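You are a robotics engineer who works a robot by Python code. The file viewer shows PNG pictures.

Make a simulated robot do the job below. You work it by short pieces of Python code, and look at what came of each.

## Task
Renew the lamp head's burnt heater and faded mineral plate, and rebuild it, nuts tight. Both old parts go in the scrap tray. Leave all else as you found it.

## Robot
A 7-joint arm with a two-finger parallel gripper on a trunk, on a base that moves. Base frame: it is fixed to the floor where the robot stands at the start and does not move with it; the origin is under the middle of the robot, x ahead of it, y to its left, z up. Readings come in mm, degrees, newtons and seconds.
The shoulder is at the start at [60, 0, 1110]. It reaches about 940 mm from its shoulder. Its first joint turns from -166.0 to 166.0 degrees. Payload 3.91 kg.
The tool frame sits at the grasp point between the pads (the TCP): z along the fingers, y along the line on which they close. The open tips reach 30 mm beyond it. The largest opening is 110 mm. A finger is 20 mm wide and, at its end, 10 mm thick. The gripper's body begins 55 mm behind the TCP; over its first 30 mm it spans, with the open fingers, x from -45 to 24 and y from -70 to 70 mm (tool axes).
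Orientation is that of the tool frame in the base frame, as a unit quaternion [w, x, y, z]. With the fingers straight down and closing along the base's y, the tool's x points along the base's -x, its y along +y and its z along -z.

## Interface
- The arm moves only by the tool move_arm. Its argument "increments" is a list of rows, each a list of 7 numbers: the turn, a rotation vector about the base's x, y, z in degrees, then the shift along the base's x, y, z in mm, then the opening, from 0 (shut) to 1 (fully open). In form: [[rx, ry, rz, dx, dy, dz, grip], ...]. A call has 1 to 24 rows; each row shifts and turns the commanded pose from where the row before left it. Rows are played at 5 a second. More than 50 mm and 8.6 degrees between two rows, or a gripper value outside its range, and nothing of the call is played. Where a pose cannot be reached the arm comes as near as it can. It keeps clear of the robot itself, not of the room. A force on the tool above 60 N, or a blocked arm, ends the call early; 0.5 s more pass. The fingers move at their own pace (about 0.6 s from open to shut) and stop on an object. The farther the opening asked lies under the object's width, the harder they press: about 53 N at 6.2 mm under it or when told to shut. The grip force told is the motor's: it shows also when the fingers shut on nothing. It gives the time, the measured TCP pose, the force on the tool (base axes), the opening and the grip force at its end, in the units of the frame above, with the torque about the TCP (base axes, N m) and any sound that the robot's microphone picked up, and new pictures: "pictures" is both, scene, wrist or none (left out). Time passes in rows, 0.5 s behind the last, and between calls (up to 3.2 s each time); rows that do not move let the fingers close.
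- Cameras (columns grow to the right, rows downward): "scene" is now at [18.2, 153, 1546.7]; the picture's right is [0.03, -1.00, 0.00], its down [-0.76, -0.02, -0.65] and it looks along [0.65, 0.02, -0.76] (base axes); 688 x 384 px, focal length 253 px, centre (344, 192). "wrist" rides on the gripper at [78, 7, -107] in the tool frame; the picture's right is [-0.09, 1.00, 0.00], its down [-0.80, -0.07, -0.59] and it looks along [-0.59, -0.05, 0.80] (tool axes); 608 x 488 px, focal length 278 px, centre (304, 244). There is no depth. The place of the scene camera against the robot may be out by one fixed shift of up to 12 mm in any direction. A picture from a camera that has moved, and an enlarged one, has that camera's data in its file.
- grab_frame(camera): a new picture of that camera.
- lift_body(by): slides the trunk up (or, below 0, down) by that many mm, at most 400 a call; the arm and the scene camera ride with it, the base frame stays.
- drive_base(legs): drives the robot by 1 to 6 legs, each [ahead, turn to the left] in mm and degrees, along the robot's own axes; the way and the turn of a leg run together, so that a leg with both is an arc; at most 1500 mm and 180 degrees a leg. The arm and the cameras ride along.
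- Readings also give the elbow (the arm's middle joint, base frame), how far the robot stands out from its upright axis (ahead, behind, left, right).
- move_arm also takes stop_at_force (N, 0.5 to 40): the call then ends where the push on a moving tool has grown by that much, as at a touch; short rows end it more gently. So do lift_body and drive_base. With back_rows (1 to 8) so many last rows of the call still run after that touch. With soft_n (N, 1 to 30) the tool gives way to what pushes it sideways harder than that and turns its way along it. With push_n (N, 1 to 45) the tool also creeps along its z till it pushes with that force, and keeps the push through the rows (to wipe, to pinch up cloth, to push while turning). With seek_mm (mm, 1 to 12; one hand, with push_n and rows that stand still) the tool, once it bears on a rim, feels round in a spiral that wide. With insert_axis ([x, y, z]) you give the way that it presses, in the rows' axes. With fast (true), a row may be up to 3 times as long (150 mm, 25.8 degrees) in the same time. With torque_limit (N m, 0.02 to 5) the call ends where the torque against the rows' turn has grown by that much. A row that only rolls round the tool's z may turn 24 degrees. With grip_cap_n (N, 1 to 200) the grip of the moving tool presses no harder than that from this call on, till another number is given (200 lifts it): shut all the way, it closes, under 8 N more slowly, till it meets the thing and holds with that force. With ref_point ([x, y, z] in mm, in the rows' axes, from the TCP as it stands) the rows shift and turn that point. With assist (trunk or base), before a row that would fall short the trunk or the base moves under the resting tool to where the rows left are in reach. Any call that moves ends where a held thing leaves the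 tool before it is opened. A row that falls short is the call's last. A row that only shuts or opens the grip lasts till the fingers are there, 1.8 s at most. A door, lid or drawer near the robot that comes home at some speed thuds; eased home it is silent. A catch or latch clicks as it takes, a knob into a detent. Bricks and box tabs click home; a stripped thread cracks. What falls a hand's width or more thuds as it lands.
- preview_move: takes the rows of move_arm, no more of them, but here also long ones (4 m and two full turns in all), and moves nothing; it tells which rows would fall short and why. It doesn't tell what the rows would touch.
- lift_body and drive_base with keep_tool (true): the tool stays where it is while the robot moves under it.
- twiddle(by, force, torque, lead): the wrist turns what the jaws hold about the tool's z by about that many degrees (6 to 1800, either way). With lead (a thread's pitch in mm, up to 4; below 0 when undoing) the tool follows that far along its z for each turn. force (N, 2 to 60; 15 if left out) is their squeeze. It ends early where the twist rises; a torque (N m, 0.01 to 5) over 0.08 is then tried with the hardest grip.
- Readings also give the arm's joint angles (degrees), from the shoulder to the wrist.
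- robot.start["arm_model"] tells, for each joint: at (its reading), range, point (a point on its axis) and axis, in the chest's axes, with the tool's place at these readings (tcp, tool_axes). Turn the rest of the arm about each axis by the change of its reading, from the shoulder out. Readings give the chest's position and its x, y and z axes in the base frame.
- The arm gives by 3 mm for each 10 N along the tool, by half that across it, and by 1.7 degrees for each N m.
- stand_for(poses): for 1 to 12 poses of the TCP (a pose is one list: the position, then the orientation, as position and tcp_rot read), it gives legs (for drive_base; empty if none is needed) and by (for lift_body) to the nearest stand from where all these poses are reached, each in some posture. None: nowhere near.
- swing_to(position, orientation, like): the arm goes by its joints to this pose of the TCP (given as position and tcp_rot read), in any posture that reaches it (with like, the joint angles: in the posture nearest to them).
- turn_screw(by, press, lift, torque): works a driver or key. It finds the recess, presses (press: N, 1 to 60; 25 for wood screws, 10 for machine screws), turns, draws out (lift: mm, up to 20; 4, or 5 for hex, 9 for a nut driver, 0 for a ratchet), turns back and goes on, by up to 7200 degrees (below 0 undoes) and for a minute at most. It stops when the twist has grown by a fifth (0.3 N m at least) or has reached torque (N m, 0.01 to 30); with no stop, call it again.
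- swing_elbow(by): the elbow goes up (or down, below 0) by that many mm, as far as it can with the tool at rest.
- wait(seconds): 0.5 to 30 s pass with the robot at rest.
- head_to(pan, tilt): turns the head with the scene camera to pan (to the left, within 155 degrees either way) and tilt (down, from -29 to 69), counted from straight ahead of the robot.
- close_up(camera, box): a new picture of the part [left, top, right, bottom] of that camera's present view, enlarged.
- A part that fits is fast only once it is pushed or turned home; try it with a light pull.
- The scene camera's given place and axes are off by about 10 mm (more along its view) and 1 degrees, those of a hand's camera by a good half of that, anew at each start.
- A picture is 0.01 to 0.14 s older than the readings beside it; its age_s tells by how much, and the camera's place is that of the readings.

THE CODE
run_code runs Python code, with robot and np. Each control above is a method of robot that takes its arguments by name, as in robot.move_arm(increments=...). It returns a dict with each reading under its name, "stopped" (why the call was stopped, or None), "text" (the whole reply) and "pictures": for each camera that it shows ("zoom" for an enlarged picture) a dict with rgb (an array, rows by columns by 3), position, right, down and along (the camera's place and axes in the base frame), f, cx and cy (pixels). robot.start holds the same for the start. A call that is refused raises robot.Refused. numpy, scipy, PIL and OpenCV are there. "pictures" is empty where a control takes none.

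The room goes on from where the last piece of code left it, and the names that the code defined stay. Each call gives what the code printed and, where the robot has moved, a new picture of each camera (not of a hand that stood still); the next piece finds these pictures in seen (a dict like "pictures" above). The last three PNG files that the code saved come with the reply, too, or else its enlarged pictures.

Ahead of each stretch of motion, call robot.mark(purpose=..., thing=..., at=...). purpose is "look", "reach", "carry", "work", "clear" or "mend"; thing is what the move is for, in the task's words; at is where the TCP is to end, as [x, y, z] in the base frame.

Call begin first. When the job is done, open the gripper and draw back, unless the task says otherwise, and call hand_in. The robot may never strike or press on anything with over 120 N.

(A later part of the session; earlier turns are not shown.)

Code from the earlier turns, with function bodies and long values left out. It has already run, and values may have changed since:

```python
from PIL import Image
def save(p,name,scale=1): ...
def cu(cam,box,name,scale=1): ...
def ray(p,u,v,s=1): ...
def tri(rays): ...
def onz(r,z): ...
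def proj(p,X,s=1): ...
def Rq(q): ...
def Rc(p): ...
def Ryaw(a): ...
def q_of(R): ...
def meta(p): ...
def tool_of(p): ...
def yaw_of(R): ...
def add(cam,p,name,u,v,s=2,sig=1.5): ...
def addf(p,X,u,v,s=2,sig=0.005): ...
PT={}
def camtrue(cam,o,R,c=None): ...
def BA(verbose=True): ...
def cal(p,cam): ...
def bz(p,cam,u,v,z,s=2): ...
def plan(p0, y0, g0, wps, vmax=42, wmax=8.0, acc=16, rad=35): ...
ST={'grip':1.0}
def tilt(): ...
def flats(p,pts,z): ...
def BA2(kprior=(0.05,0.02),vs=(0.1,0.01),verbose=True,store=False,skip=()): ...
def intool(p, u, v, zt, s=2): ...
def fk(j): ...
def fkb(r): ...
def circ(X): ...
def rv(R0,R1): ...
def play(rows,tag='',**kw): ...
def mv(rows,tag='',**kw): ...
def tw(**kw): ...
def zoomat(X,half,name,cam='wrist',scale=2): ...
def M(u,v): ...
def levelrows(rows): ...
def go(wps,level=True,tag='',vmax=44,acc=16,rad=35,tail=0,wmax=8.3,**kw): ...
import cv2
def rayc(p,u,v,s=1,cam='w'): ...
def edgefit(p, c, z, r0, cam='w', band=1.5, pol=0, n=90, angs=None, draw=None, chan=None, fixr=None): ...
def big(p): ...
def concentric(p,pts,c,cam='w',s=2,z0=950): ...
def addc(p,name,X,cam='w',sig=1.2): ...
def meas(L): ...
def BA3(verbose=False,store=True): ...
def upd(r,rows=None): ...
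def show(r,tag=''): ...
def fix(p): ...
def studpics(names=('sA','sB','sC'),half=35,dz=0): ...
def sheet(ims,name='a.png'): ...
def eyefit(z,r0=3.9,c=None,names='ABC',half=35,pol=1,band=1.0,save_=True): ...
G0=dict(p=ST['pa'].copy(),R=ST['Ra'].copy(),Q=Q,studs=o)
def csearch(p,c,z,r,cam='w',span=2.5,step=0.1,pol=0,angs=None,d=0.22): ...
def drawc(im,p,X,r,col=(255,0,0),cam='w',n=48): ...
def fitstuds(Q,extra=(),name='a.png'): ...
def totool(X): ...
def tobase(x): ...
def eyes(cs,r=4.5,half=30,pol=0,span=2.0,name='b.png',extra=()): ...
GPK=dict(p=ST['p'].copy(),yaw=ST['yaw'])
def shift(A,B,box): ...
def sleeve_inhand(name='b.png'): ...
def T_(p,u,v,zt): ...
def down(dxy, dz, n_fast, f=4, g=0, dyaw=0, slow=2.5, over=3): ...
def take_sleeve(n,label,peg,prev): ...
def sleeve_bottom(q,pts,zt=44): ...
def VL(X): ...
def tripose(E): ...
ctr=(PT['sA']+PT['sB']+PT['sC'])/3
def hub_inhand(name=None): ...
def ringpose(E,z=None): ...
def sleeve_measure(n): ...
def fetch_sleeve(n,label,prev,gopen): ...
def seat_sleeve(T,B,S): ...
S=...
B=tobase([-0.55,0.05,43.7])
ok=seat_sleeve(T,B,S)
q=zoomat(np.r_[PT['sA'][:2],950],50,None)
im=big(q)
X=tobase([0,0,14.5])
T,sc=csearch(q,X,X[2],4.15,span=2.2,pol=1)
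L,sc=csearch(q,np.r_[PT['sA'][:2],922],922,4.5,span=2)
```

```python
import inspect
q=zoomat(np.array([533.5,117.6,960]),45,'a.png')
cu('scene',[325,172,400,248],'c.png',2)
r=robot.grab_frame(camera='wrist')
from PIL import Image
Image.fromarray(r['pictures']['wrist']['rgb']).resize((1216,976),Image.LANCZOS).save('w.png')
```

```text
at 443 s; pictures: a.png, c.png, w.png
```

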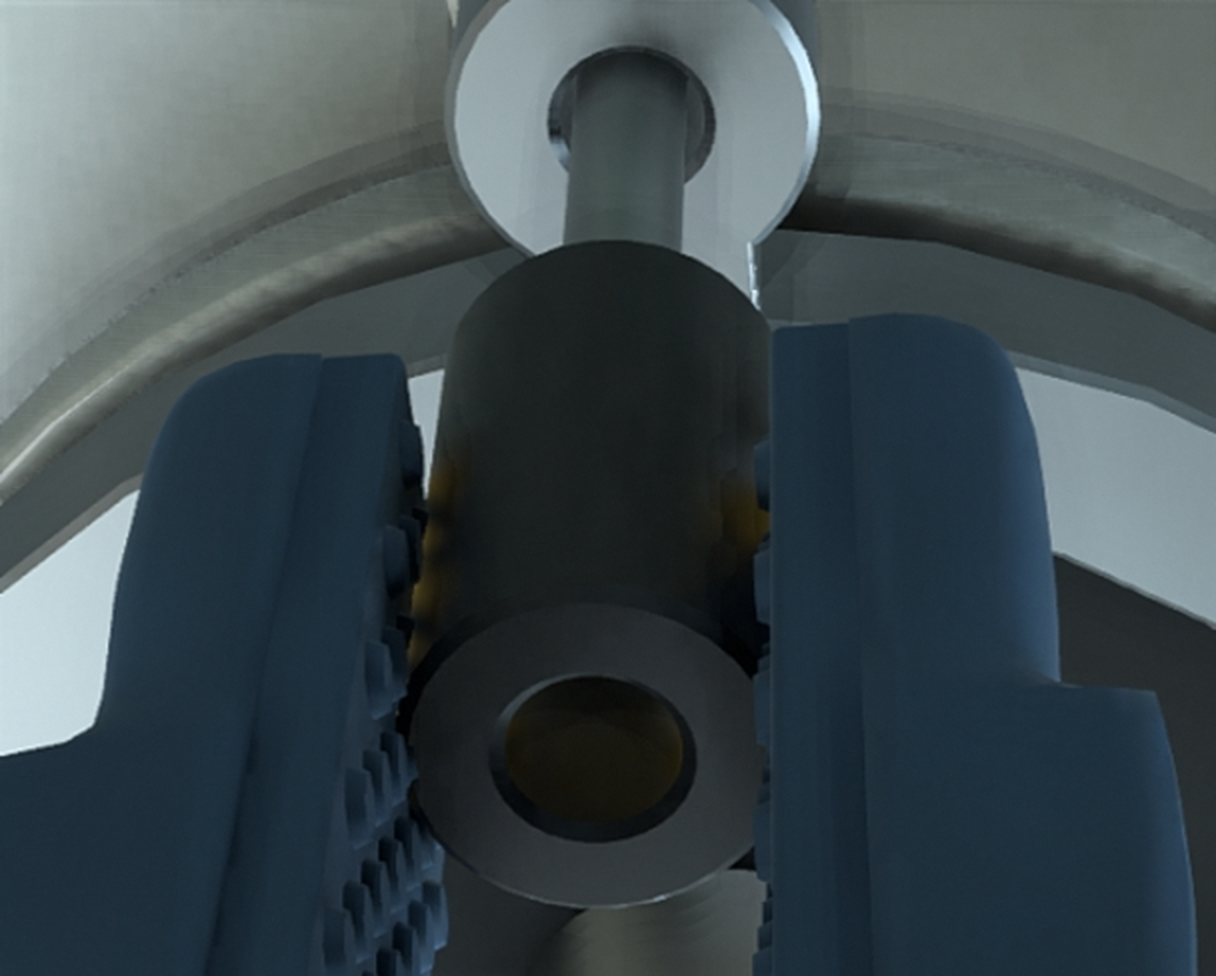

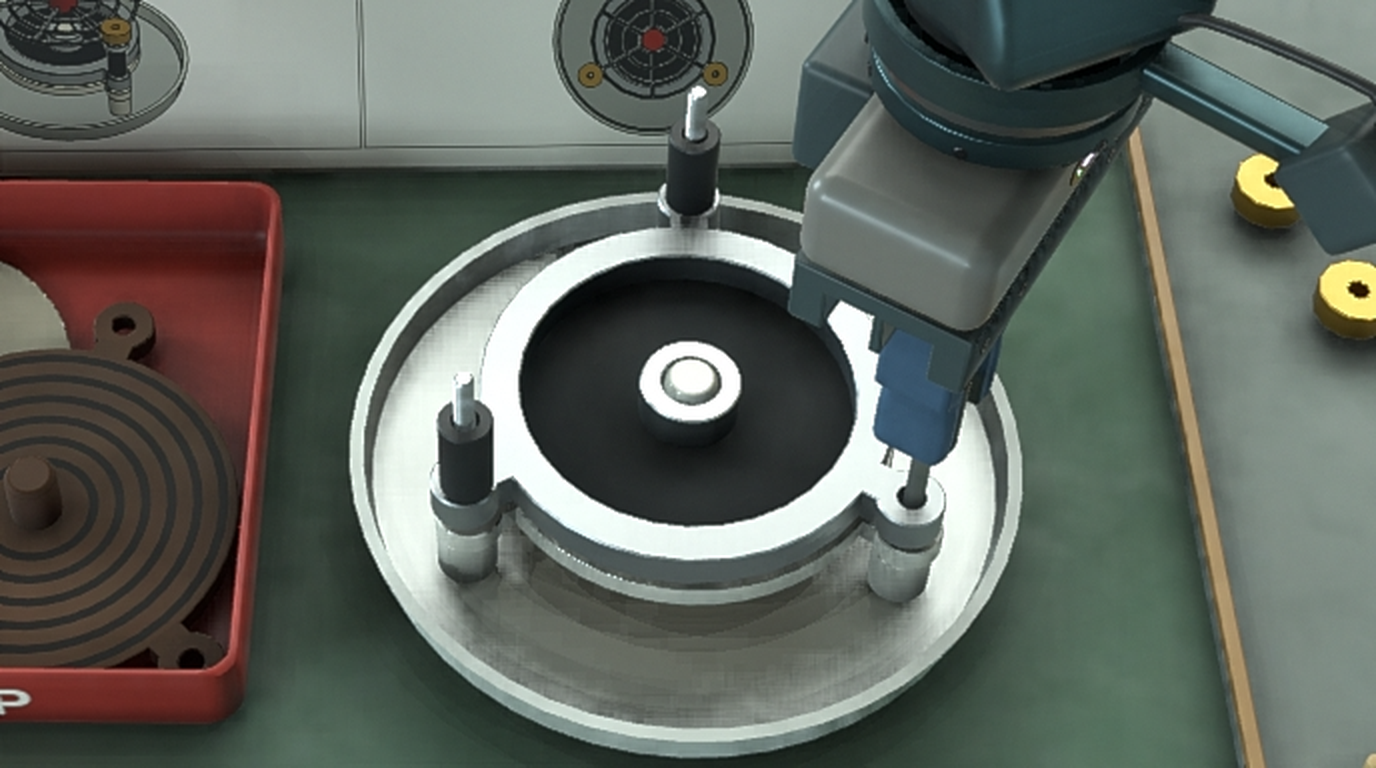

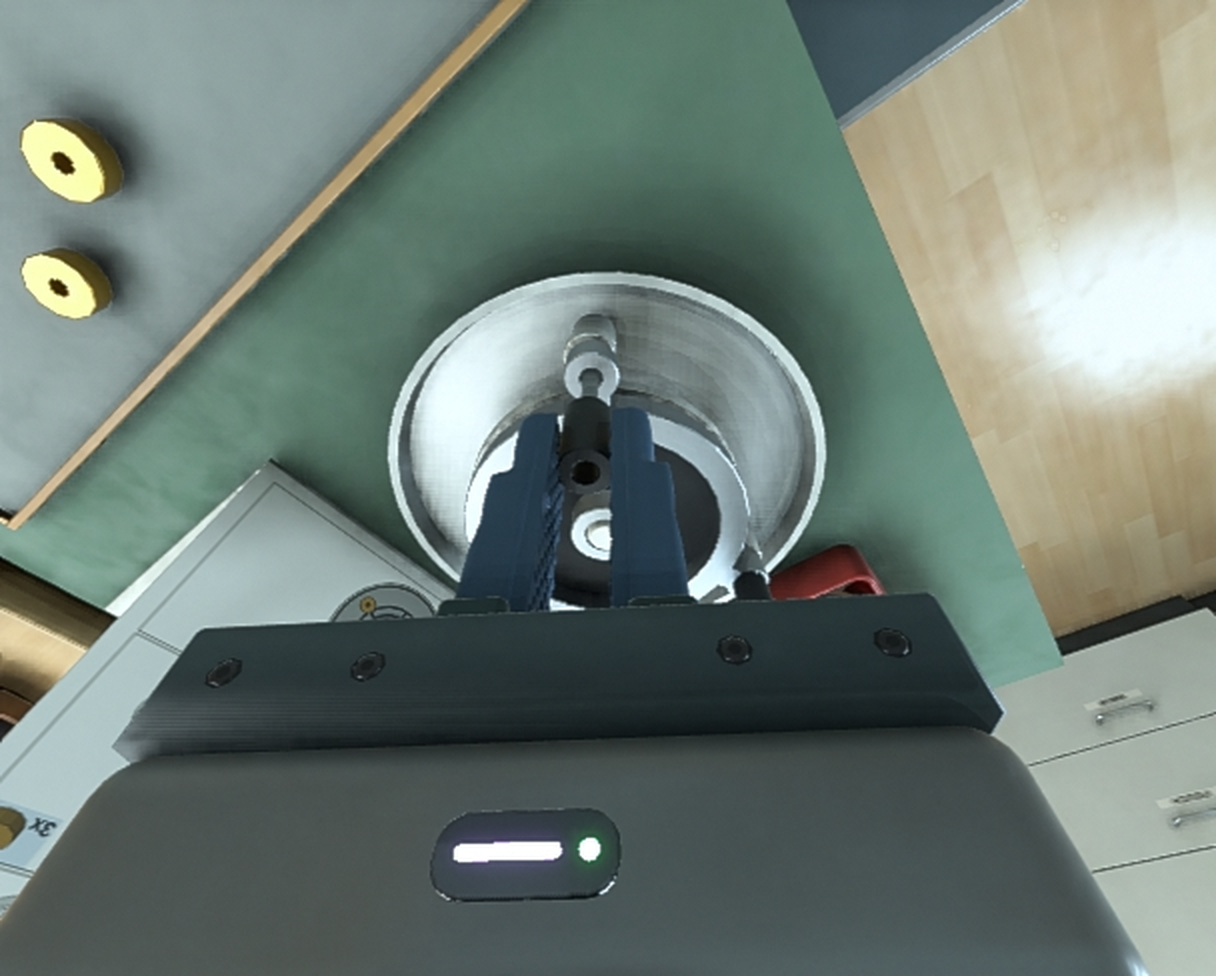

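```python
robot.mark(purpose='carry',thing='third black sleeve',at=[533.0,116.9,965.8])
r=down(np.array([-0.25,-0.35]),ST['p'][2]-965.8,0,f=7,over=4)
print(ST['p'],ST['pa'])
q=zoomat(np.array([533.5,117.6,935]),45,'a.png')
cu('scene',[325,172,400,248],'c.png',2)
```

```text
p [533.23 117.   964.37] act [0.27 0.2  0.  ] yaw 66.43 tilt [-0.07 -0.01] actrot [0.07 0.02 0.01] | F [-0.9, 2.9, 1.2] T [0.05, 0.03, 0.0] w 13.8 gf 20.5 t 444.8
     dev [0.74 0.55 2.57] j [17.7, 24.9, 30.2, 127.3, -22.6, 32.9, -30.0] elb [350.5, -5.0, 1443.4] 51.0 stop: stopped in row 9: the force on the tool changed by as much as was asked; the commanded pose now lies on the row's line, as far along as the tool got
[533.23 117.   964.37] [533.49 117.2  964.37]
at 445 s; pictures: scene, wrist, a.png, c.png
```

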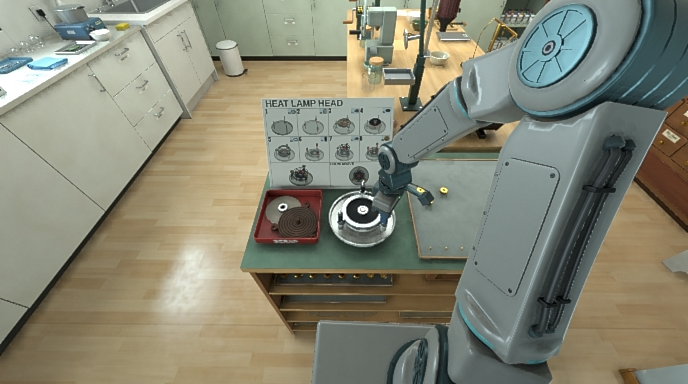

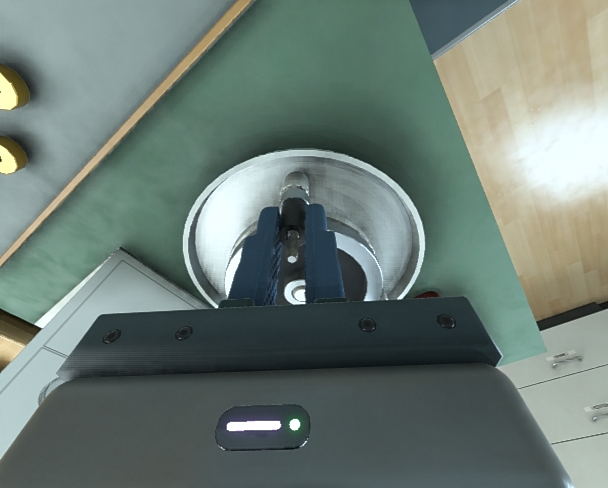

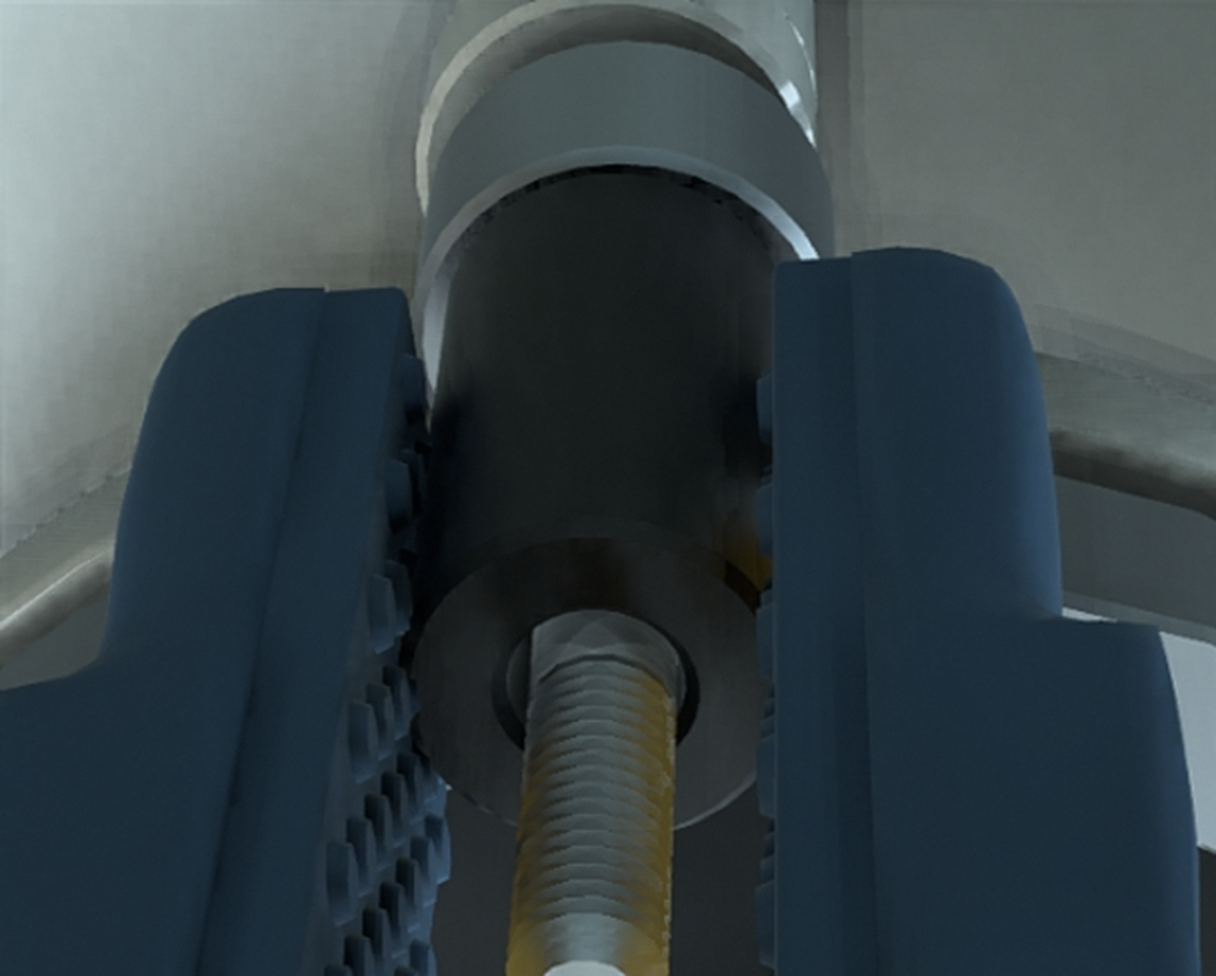

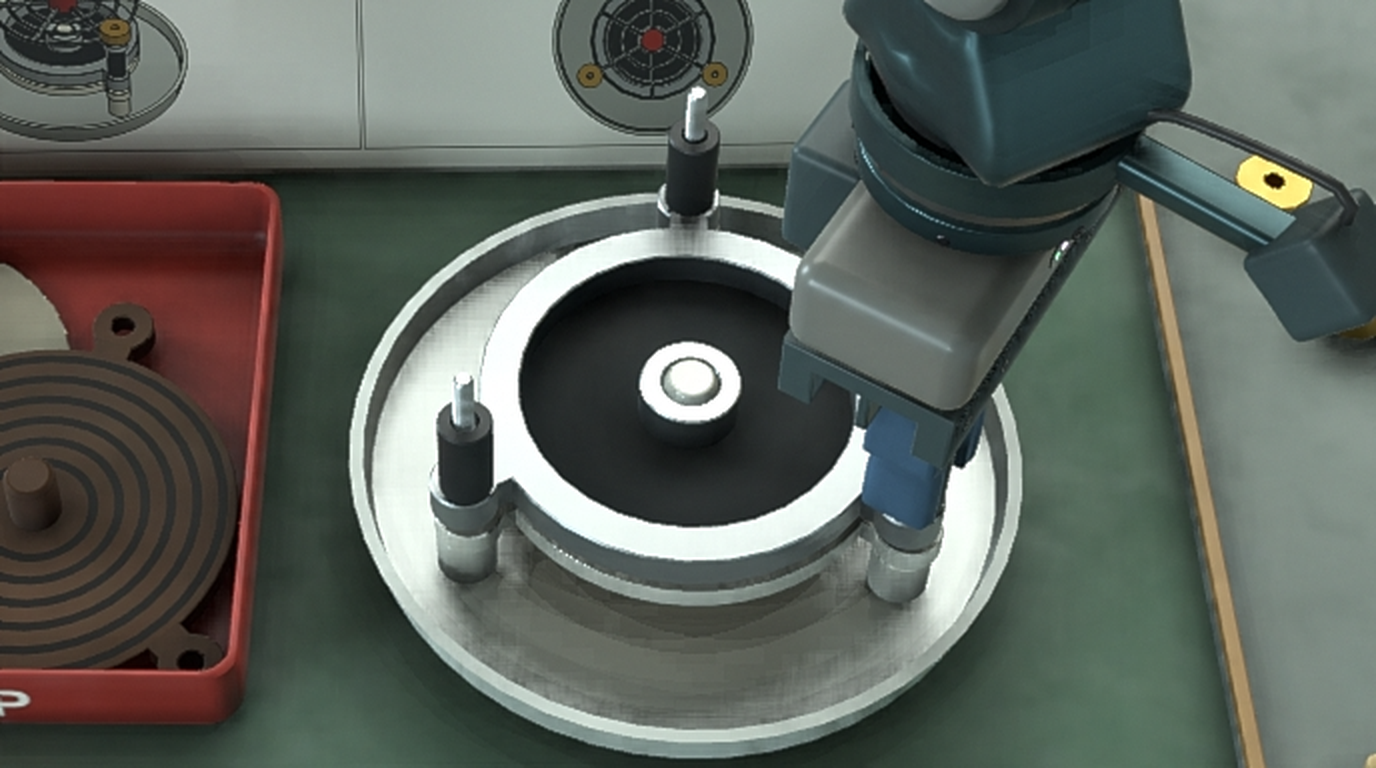

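```python
p=ST['p'].copy();y=ST['yaw'];gp=GPK['p'][:2].copy();print(GPK)
robot.mark(purpose='clear',thing='third black sleeve',at=[p[0],p[1],1030])
mv([[0,0,0,0,0,0,28]])
robot.mark(purpose='reach',thing='wire guard',at=[*gp,902])
r=go([([p[0],p[1],1030],y,30),([600,-190,1010],66.4,36),([*gp,965],66.4,36),([*gp,928],66.4,36)],rad=25,acc=14)
E=eyes({n:tobase(np.r_[G0['eyes'][n][:2]*0.994,ST['pa'][2]-871]) for n in 'ABC'},span=3)
cu('scene',[325,172,400,248],'c.png',2)
```

```text
{'p': array([ 626.33, -311.1 ,  902.01]), 'yaw': 66.38495749640639}
 p [533.26 116.72 964.39] act [ 0.04 -0.39  0.01] yaw 66.44 tilt [-0.09 -0.03] actrot [0.04 0.04 0.04] | F [-0.29, 0.75, -0.21] T [0.02, -0.02, -0.01] w 28.2 gf 0.1 t 445.4
     dev [ 0.11 -1.03  0.04] j [17.8, 24.9, 30.2, 127.4, -22.7, 32.9, -30.1] elb [347.9, -4.7, 1446.4] 51.0 stop: None
 p [ 626.18 -311.2   927.91] act [-1.2  -0.77 -0.44] yaw 66.39 tilt [0. 0.] actrot [-0.08 -0.09 -0.17] | F [-0.4, -1.0, 0.2] T [0.02, 0.03, -0.01] w 35.9 gf 0.0 t 449.0
     dev [-1.55 -0.99 -0.61] j [56.6, 47.1, 21.7, 90.4, -21.9, 46.7, -85.2] elb [366.2, -205.1, 1347.0] 51.0 stop: None
A [ 596.48 -378.6   871.05] tool [72.43 -0.67 56.47] 1.84
B [ 581.97 -251.36  870.84] tool [-38.16  63.9   56.47] 2.16
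C [ 699.23 -302.42  871.1 ] tool [-38.7  -63.99  56.47] 2.41
at 449 s; pictures: scene, wrist, b.png, c.png
```

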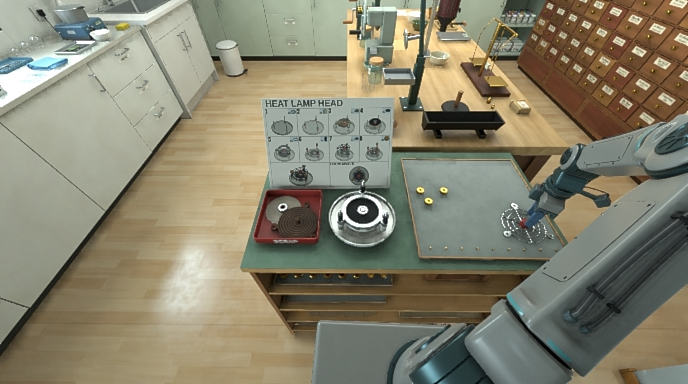

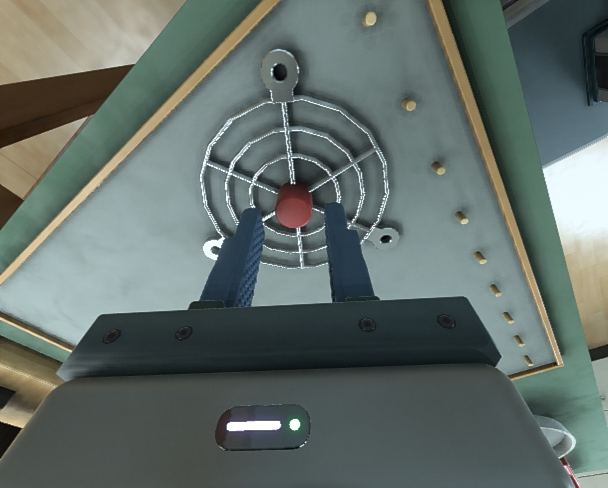

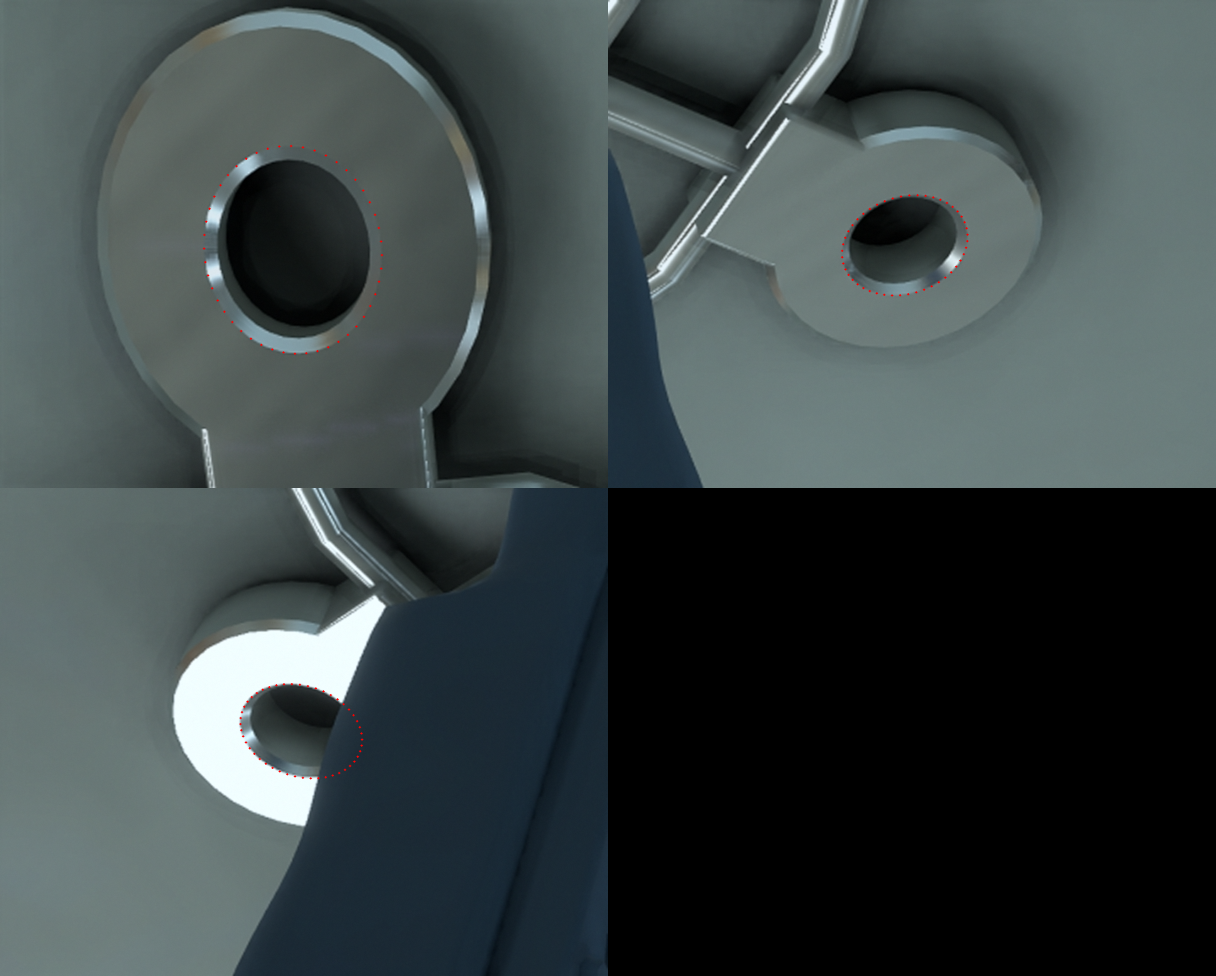

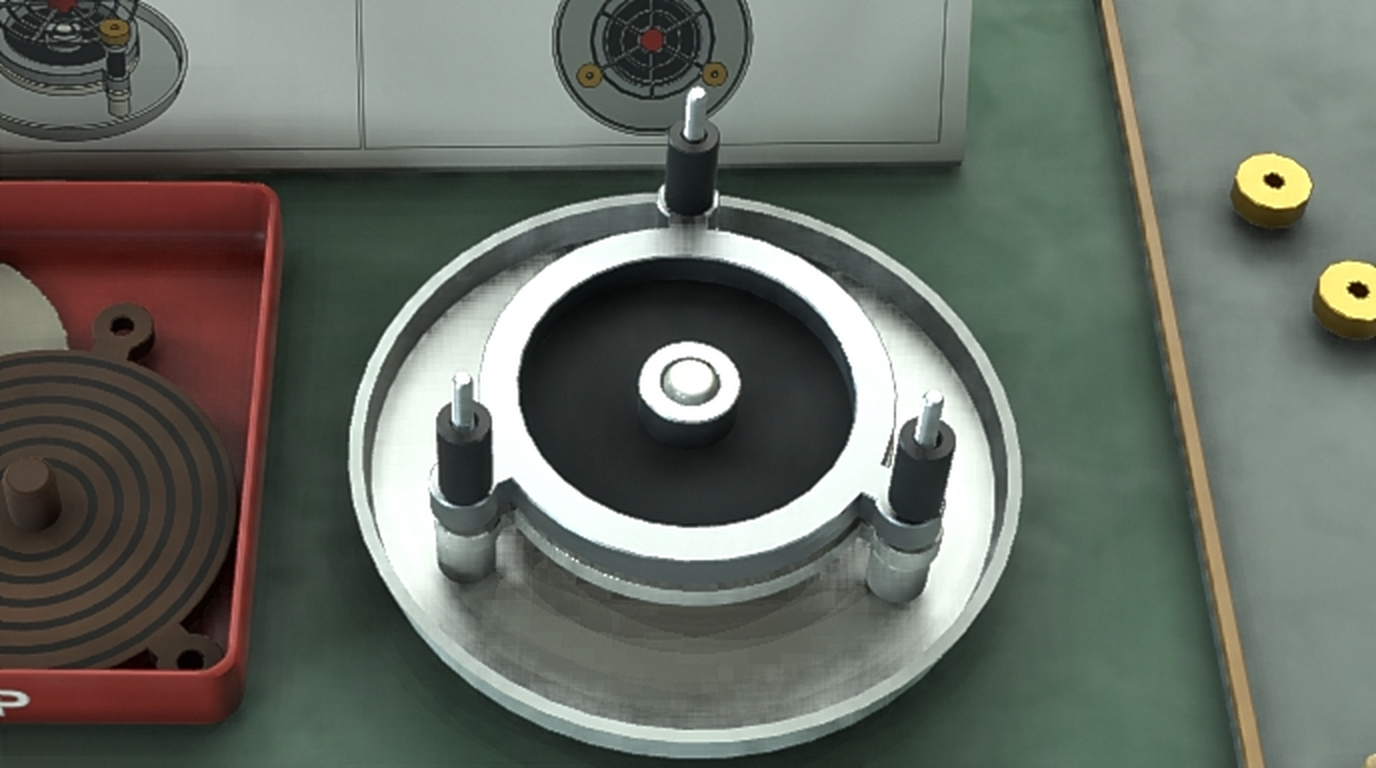

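```python
c,a,X=tripose(E);print(tobase(c),ST['pa'],ST['p'],G0['eyes'])
print(np.mean([E[n] for n in E],0))
```

```text
tri centre [-1.51 -0.26 56.53] angle -0.28 sides [127.95 128.11 127.94] first [72.43 -0.68 56.53]
[ 625.91 -310.77  870.94] [ 624.98 -311.96  927.47] [ 626.18 -311.2   927.91] {'A': array([73.18, -0.08, 31.56]), 'B': array([-38.26,  64.81,  31.86]), 'C': array([-38.97, -64.17,  32.04])}
[ 625.89 -310.79  871.  ]
at 449 s; pictures: none, as the robot has not moved
```

```python
robot.mark(purpose='reach',thing='wire guard',at=[626.2,-310.6,902])
d=np.array([626.2,-310.6,902.0])-ST['p']
r=mv([[0,0,0,d[0]*0.6,d[1]*0.6,d[2]*0.3,36],[0,0,0,d[0]*0.4,d[1]*0.4,d[2]*0.4,36],[0,0,0,0,0,d[2]*0.22,36],[0,0,0,0,0,d[2]*0.08,34],[0,0,0,0,0,0,0]],grip_cap_n=40)
E=eyes({n:tobase(np.r_[G0['eyes'][n][:2]*0.994,ST['pa'][2]-871]) for n in 'ABC'},span=3)
c,a,X=tripose(E)
```

```text
p [ 626.09 -310.73  901.63] act [-0.16 -0.19 -0.36] yaw 66.40 tilt [ 0.01 -0.  ] actrot [-0.02  0.01  0.01] | F [-0.7, 1.2, 0.5] T [-0.02, -0.02, 0.0] w 22.5 gf 36.5 t 450.9
     dev [-0.41 -0.49 -1.05] j [55.8, 49.6, 20.7, 90.5, -22.8, 44.2, -84.6] elb [376.5, -211.1, 1332.5] 51.0 stop: None
A [ 596.65 -377.85  871.05] tool [73.03  0.04 30.27] 1.93
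B [ 582.04 -250.63  870.98] tool [-37.7   64.36  30.27] 2.34
C [ 699.32 -301.65  870.97] tool [-37.89 -63.54  30.27] 3.67
tri centre [-0.9   0.28 30.34] angle -0.14 sides [127.92 128.12 127.96] first [73.02  0.03 30.34]
at 451 s; pictures: scene, wrist, b.png
```

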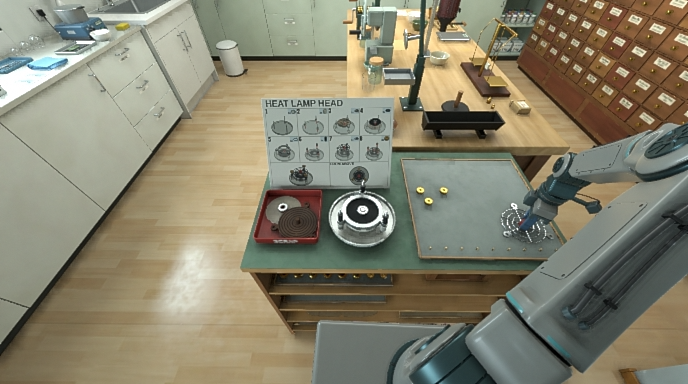

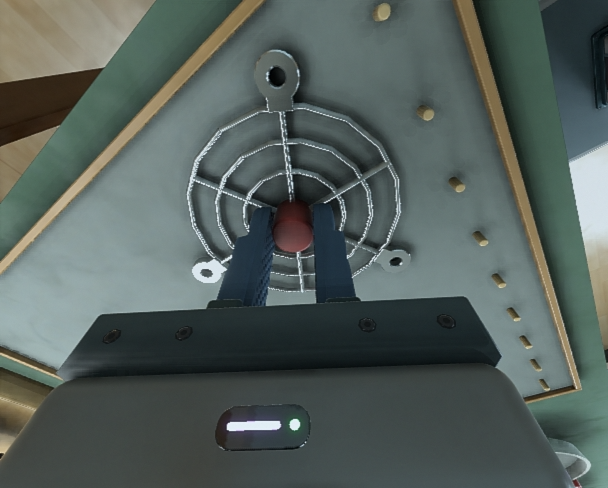

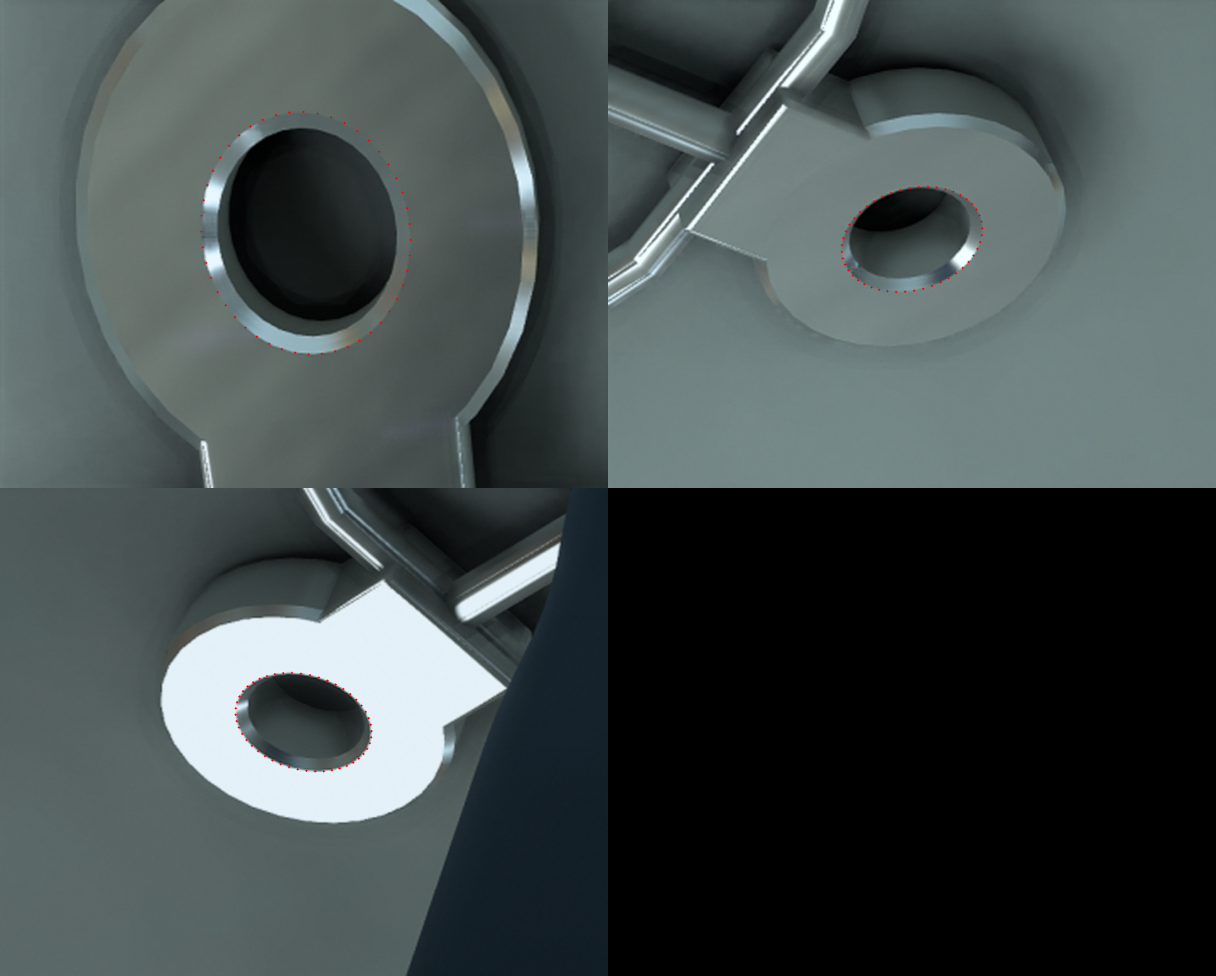

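```python
GH={'X':X.copy(),'c':c.copy(),'a':a}
p=ST['p'].copy();y=ST['yaw']
T=np.array(ctr[:2])+[0,0.3]-(ST['Ra']@np.r_[c[:2],0])[:2];print(T)
robot.mark(purpose='carry',thing='wire guard',at=[*T,988])
r=go([([p[0],p[1],960],y,0),([600,-170,1035],66.3,0),([*T,1035],66.28,0),([*T,1013],66.28,0)],rad=22,acc=12,vmax=40)
E=eyes({n:tobase(GH['X'][i]) for i,n in enumerate('ABC')},span=2)
c,a,X=tripose(E)
cu('scene',[325,172,400,248],'c.png',2)
```

```text
[562.91 184.44]
 p [ 562.91  184.47 1012.96] act [-0.    0.26 -0.28] yaw 66.28 tilt [ 0. -0.] actrot [-0.08  0.03  0.06] | F [-0.1, -0.2, -1.3] T [-0.01, 0.02, 0.02] w 22.5 gf 37.0 t 455.0
     dev [-0.01  0.33 -0.37] j [11.1, 25.0, 32.8, 116.2, -19.2, 44.1, -26.1] elb [346.4, 20.3, 1445.6] 51.0 stop: None
A [533.56 117.83 982.45] tool [73.01  0.04 30.34] 2.07
B [519.08 245.17 982.27] tool [-37.83  64.4   30.34] 2.16
C [636.39 193.94 982.29] tool [-37.97 -63.61  30.34] 3.52
tri centre [-0.91  0.28 30.3 ] angle -0.12 sides [127.89 128.13 127.97] first [73.01  0.04 30.3 ]
at 455 s; pictures: scene, wrist, b.png, c.png
```

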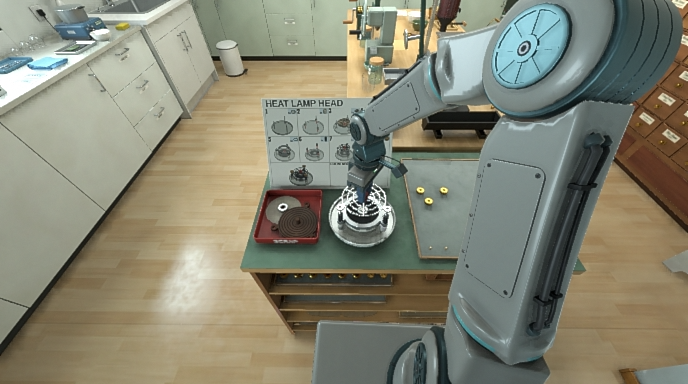

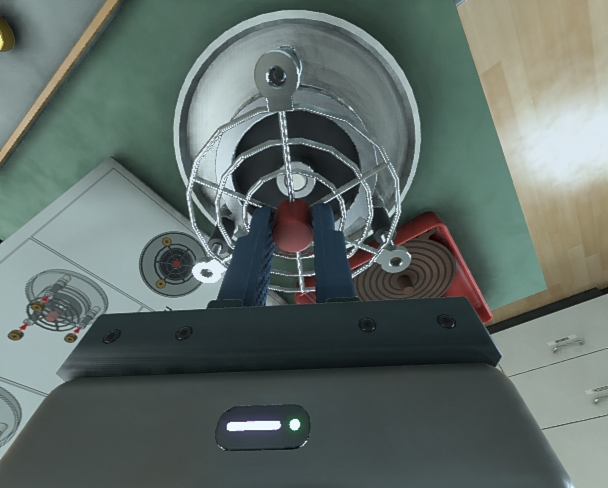

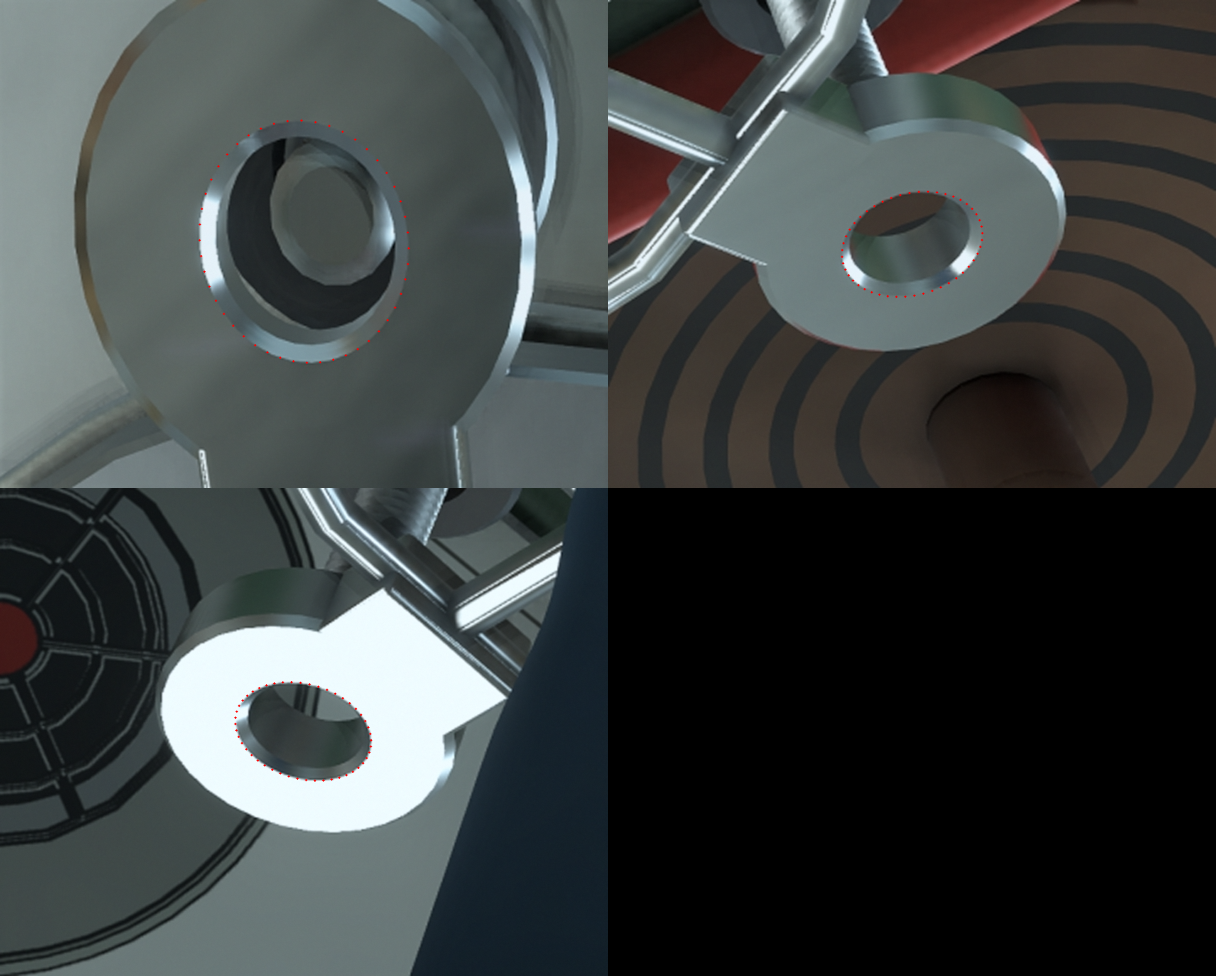

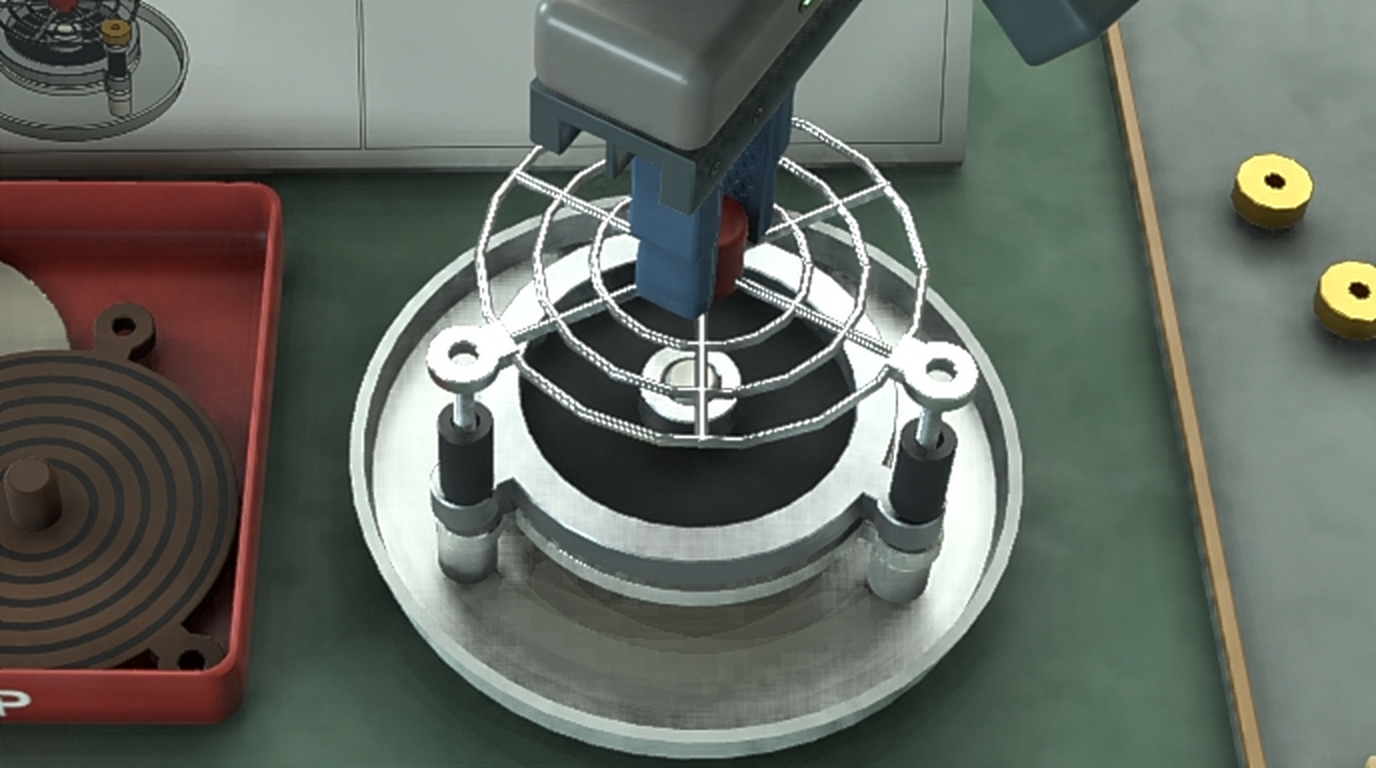

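```python
S=fitstuds(studpics(('sA',),half=20));print(S['sA'],E['A'],S['sA']-E['A'],totool(S['sA']))
for n in 'ABC':print(n,PT['s'+n][:2]-E[n][:2])
```

```text
sA [-0.18  0.64  0.  ] 1.17
[533.29 118.03 970.38] [533.56 117.83 982.45] [ -0.27   0.2  -12.08] [72.91  0.37 42.41]
A [-0.09 -0.44]
B [ 0.07 -0.67]
C [ 0.04 -0.62]
at 455 s; pictures: a.png
```

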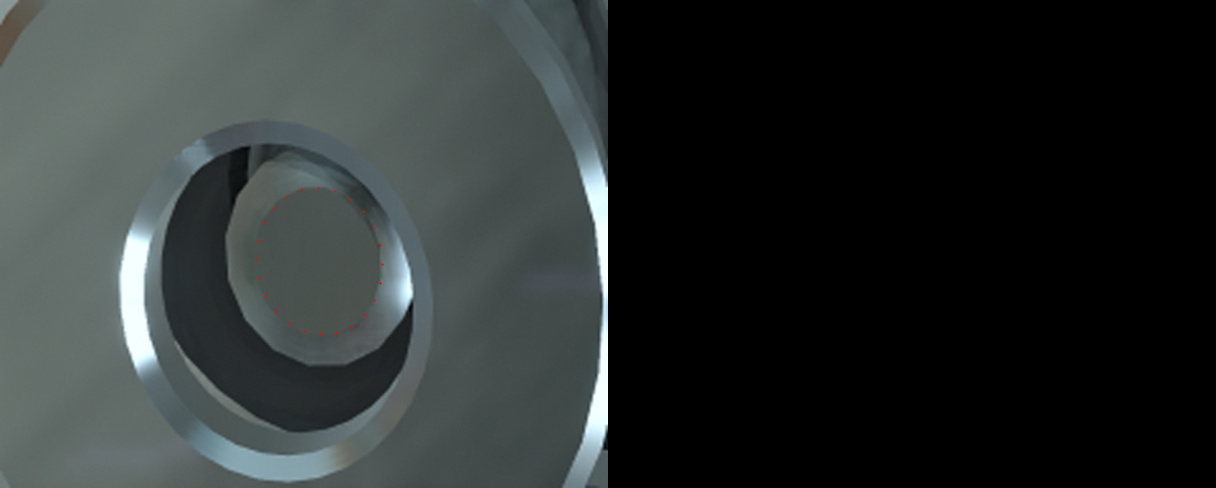

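```python
r=down(np.array([-0.2,0.15]),ST['p'][2]-987.6,0,f=7,over=3)
print(ST['p'],ST['pa'])
E=eyes({n:tobase(GH['X'][i]) for i,n in enumerate('ABC')},span=2)
c,a,X=tripose(E)
cu('scene',[325,172,400,248],'c.png',2)
```

```text
p [562.9  184.7  989.18] act [0.22 0.1  0.  ] yaw 66.31 tilt [0.04 0.04] actrot [-0.07 -0.08  0.05] | F [0.7, 0.5, -0.1] T [0.04, -0.05, 0.0] w 22.5 gf 36.3 t 457.2
     dev [0.6  0.28 4.58] j [9.4, 27.5, 30.9, 117.1, -21.5, 40.8, -24.2] elb [366.8, 22.1, 1437.2] 51.0 stop: stopped in row 8: the force on the tool changed by as much as was asked; the commanded pose now lies on the row's line, as far along as the tool got
[562.9  184.7  989.18] [563.12 184.8  989.18]
A [533.86 117.88 958.92] tool [73.01  0.05 30.34] 2.35
B [519.34 245.12 958.64] tool [-37.74  64.37  30.34] 2.37
C [636.74 194.05 958.97] tool [-38.02 -63.65  30.34] 2.53
tri centre [-0.89  0.26 30.3 ] angle -0.14 sides [127.97 128.04 127.99] first [73.01  0.05 30.3 ]
at 457 s; pictures: scene, wrist, b.png, c.png
```

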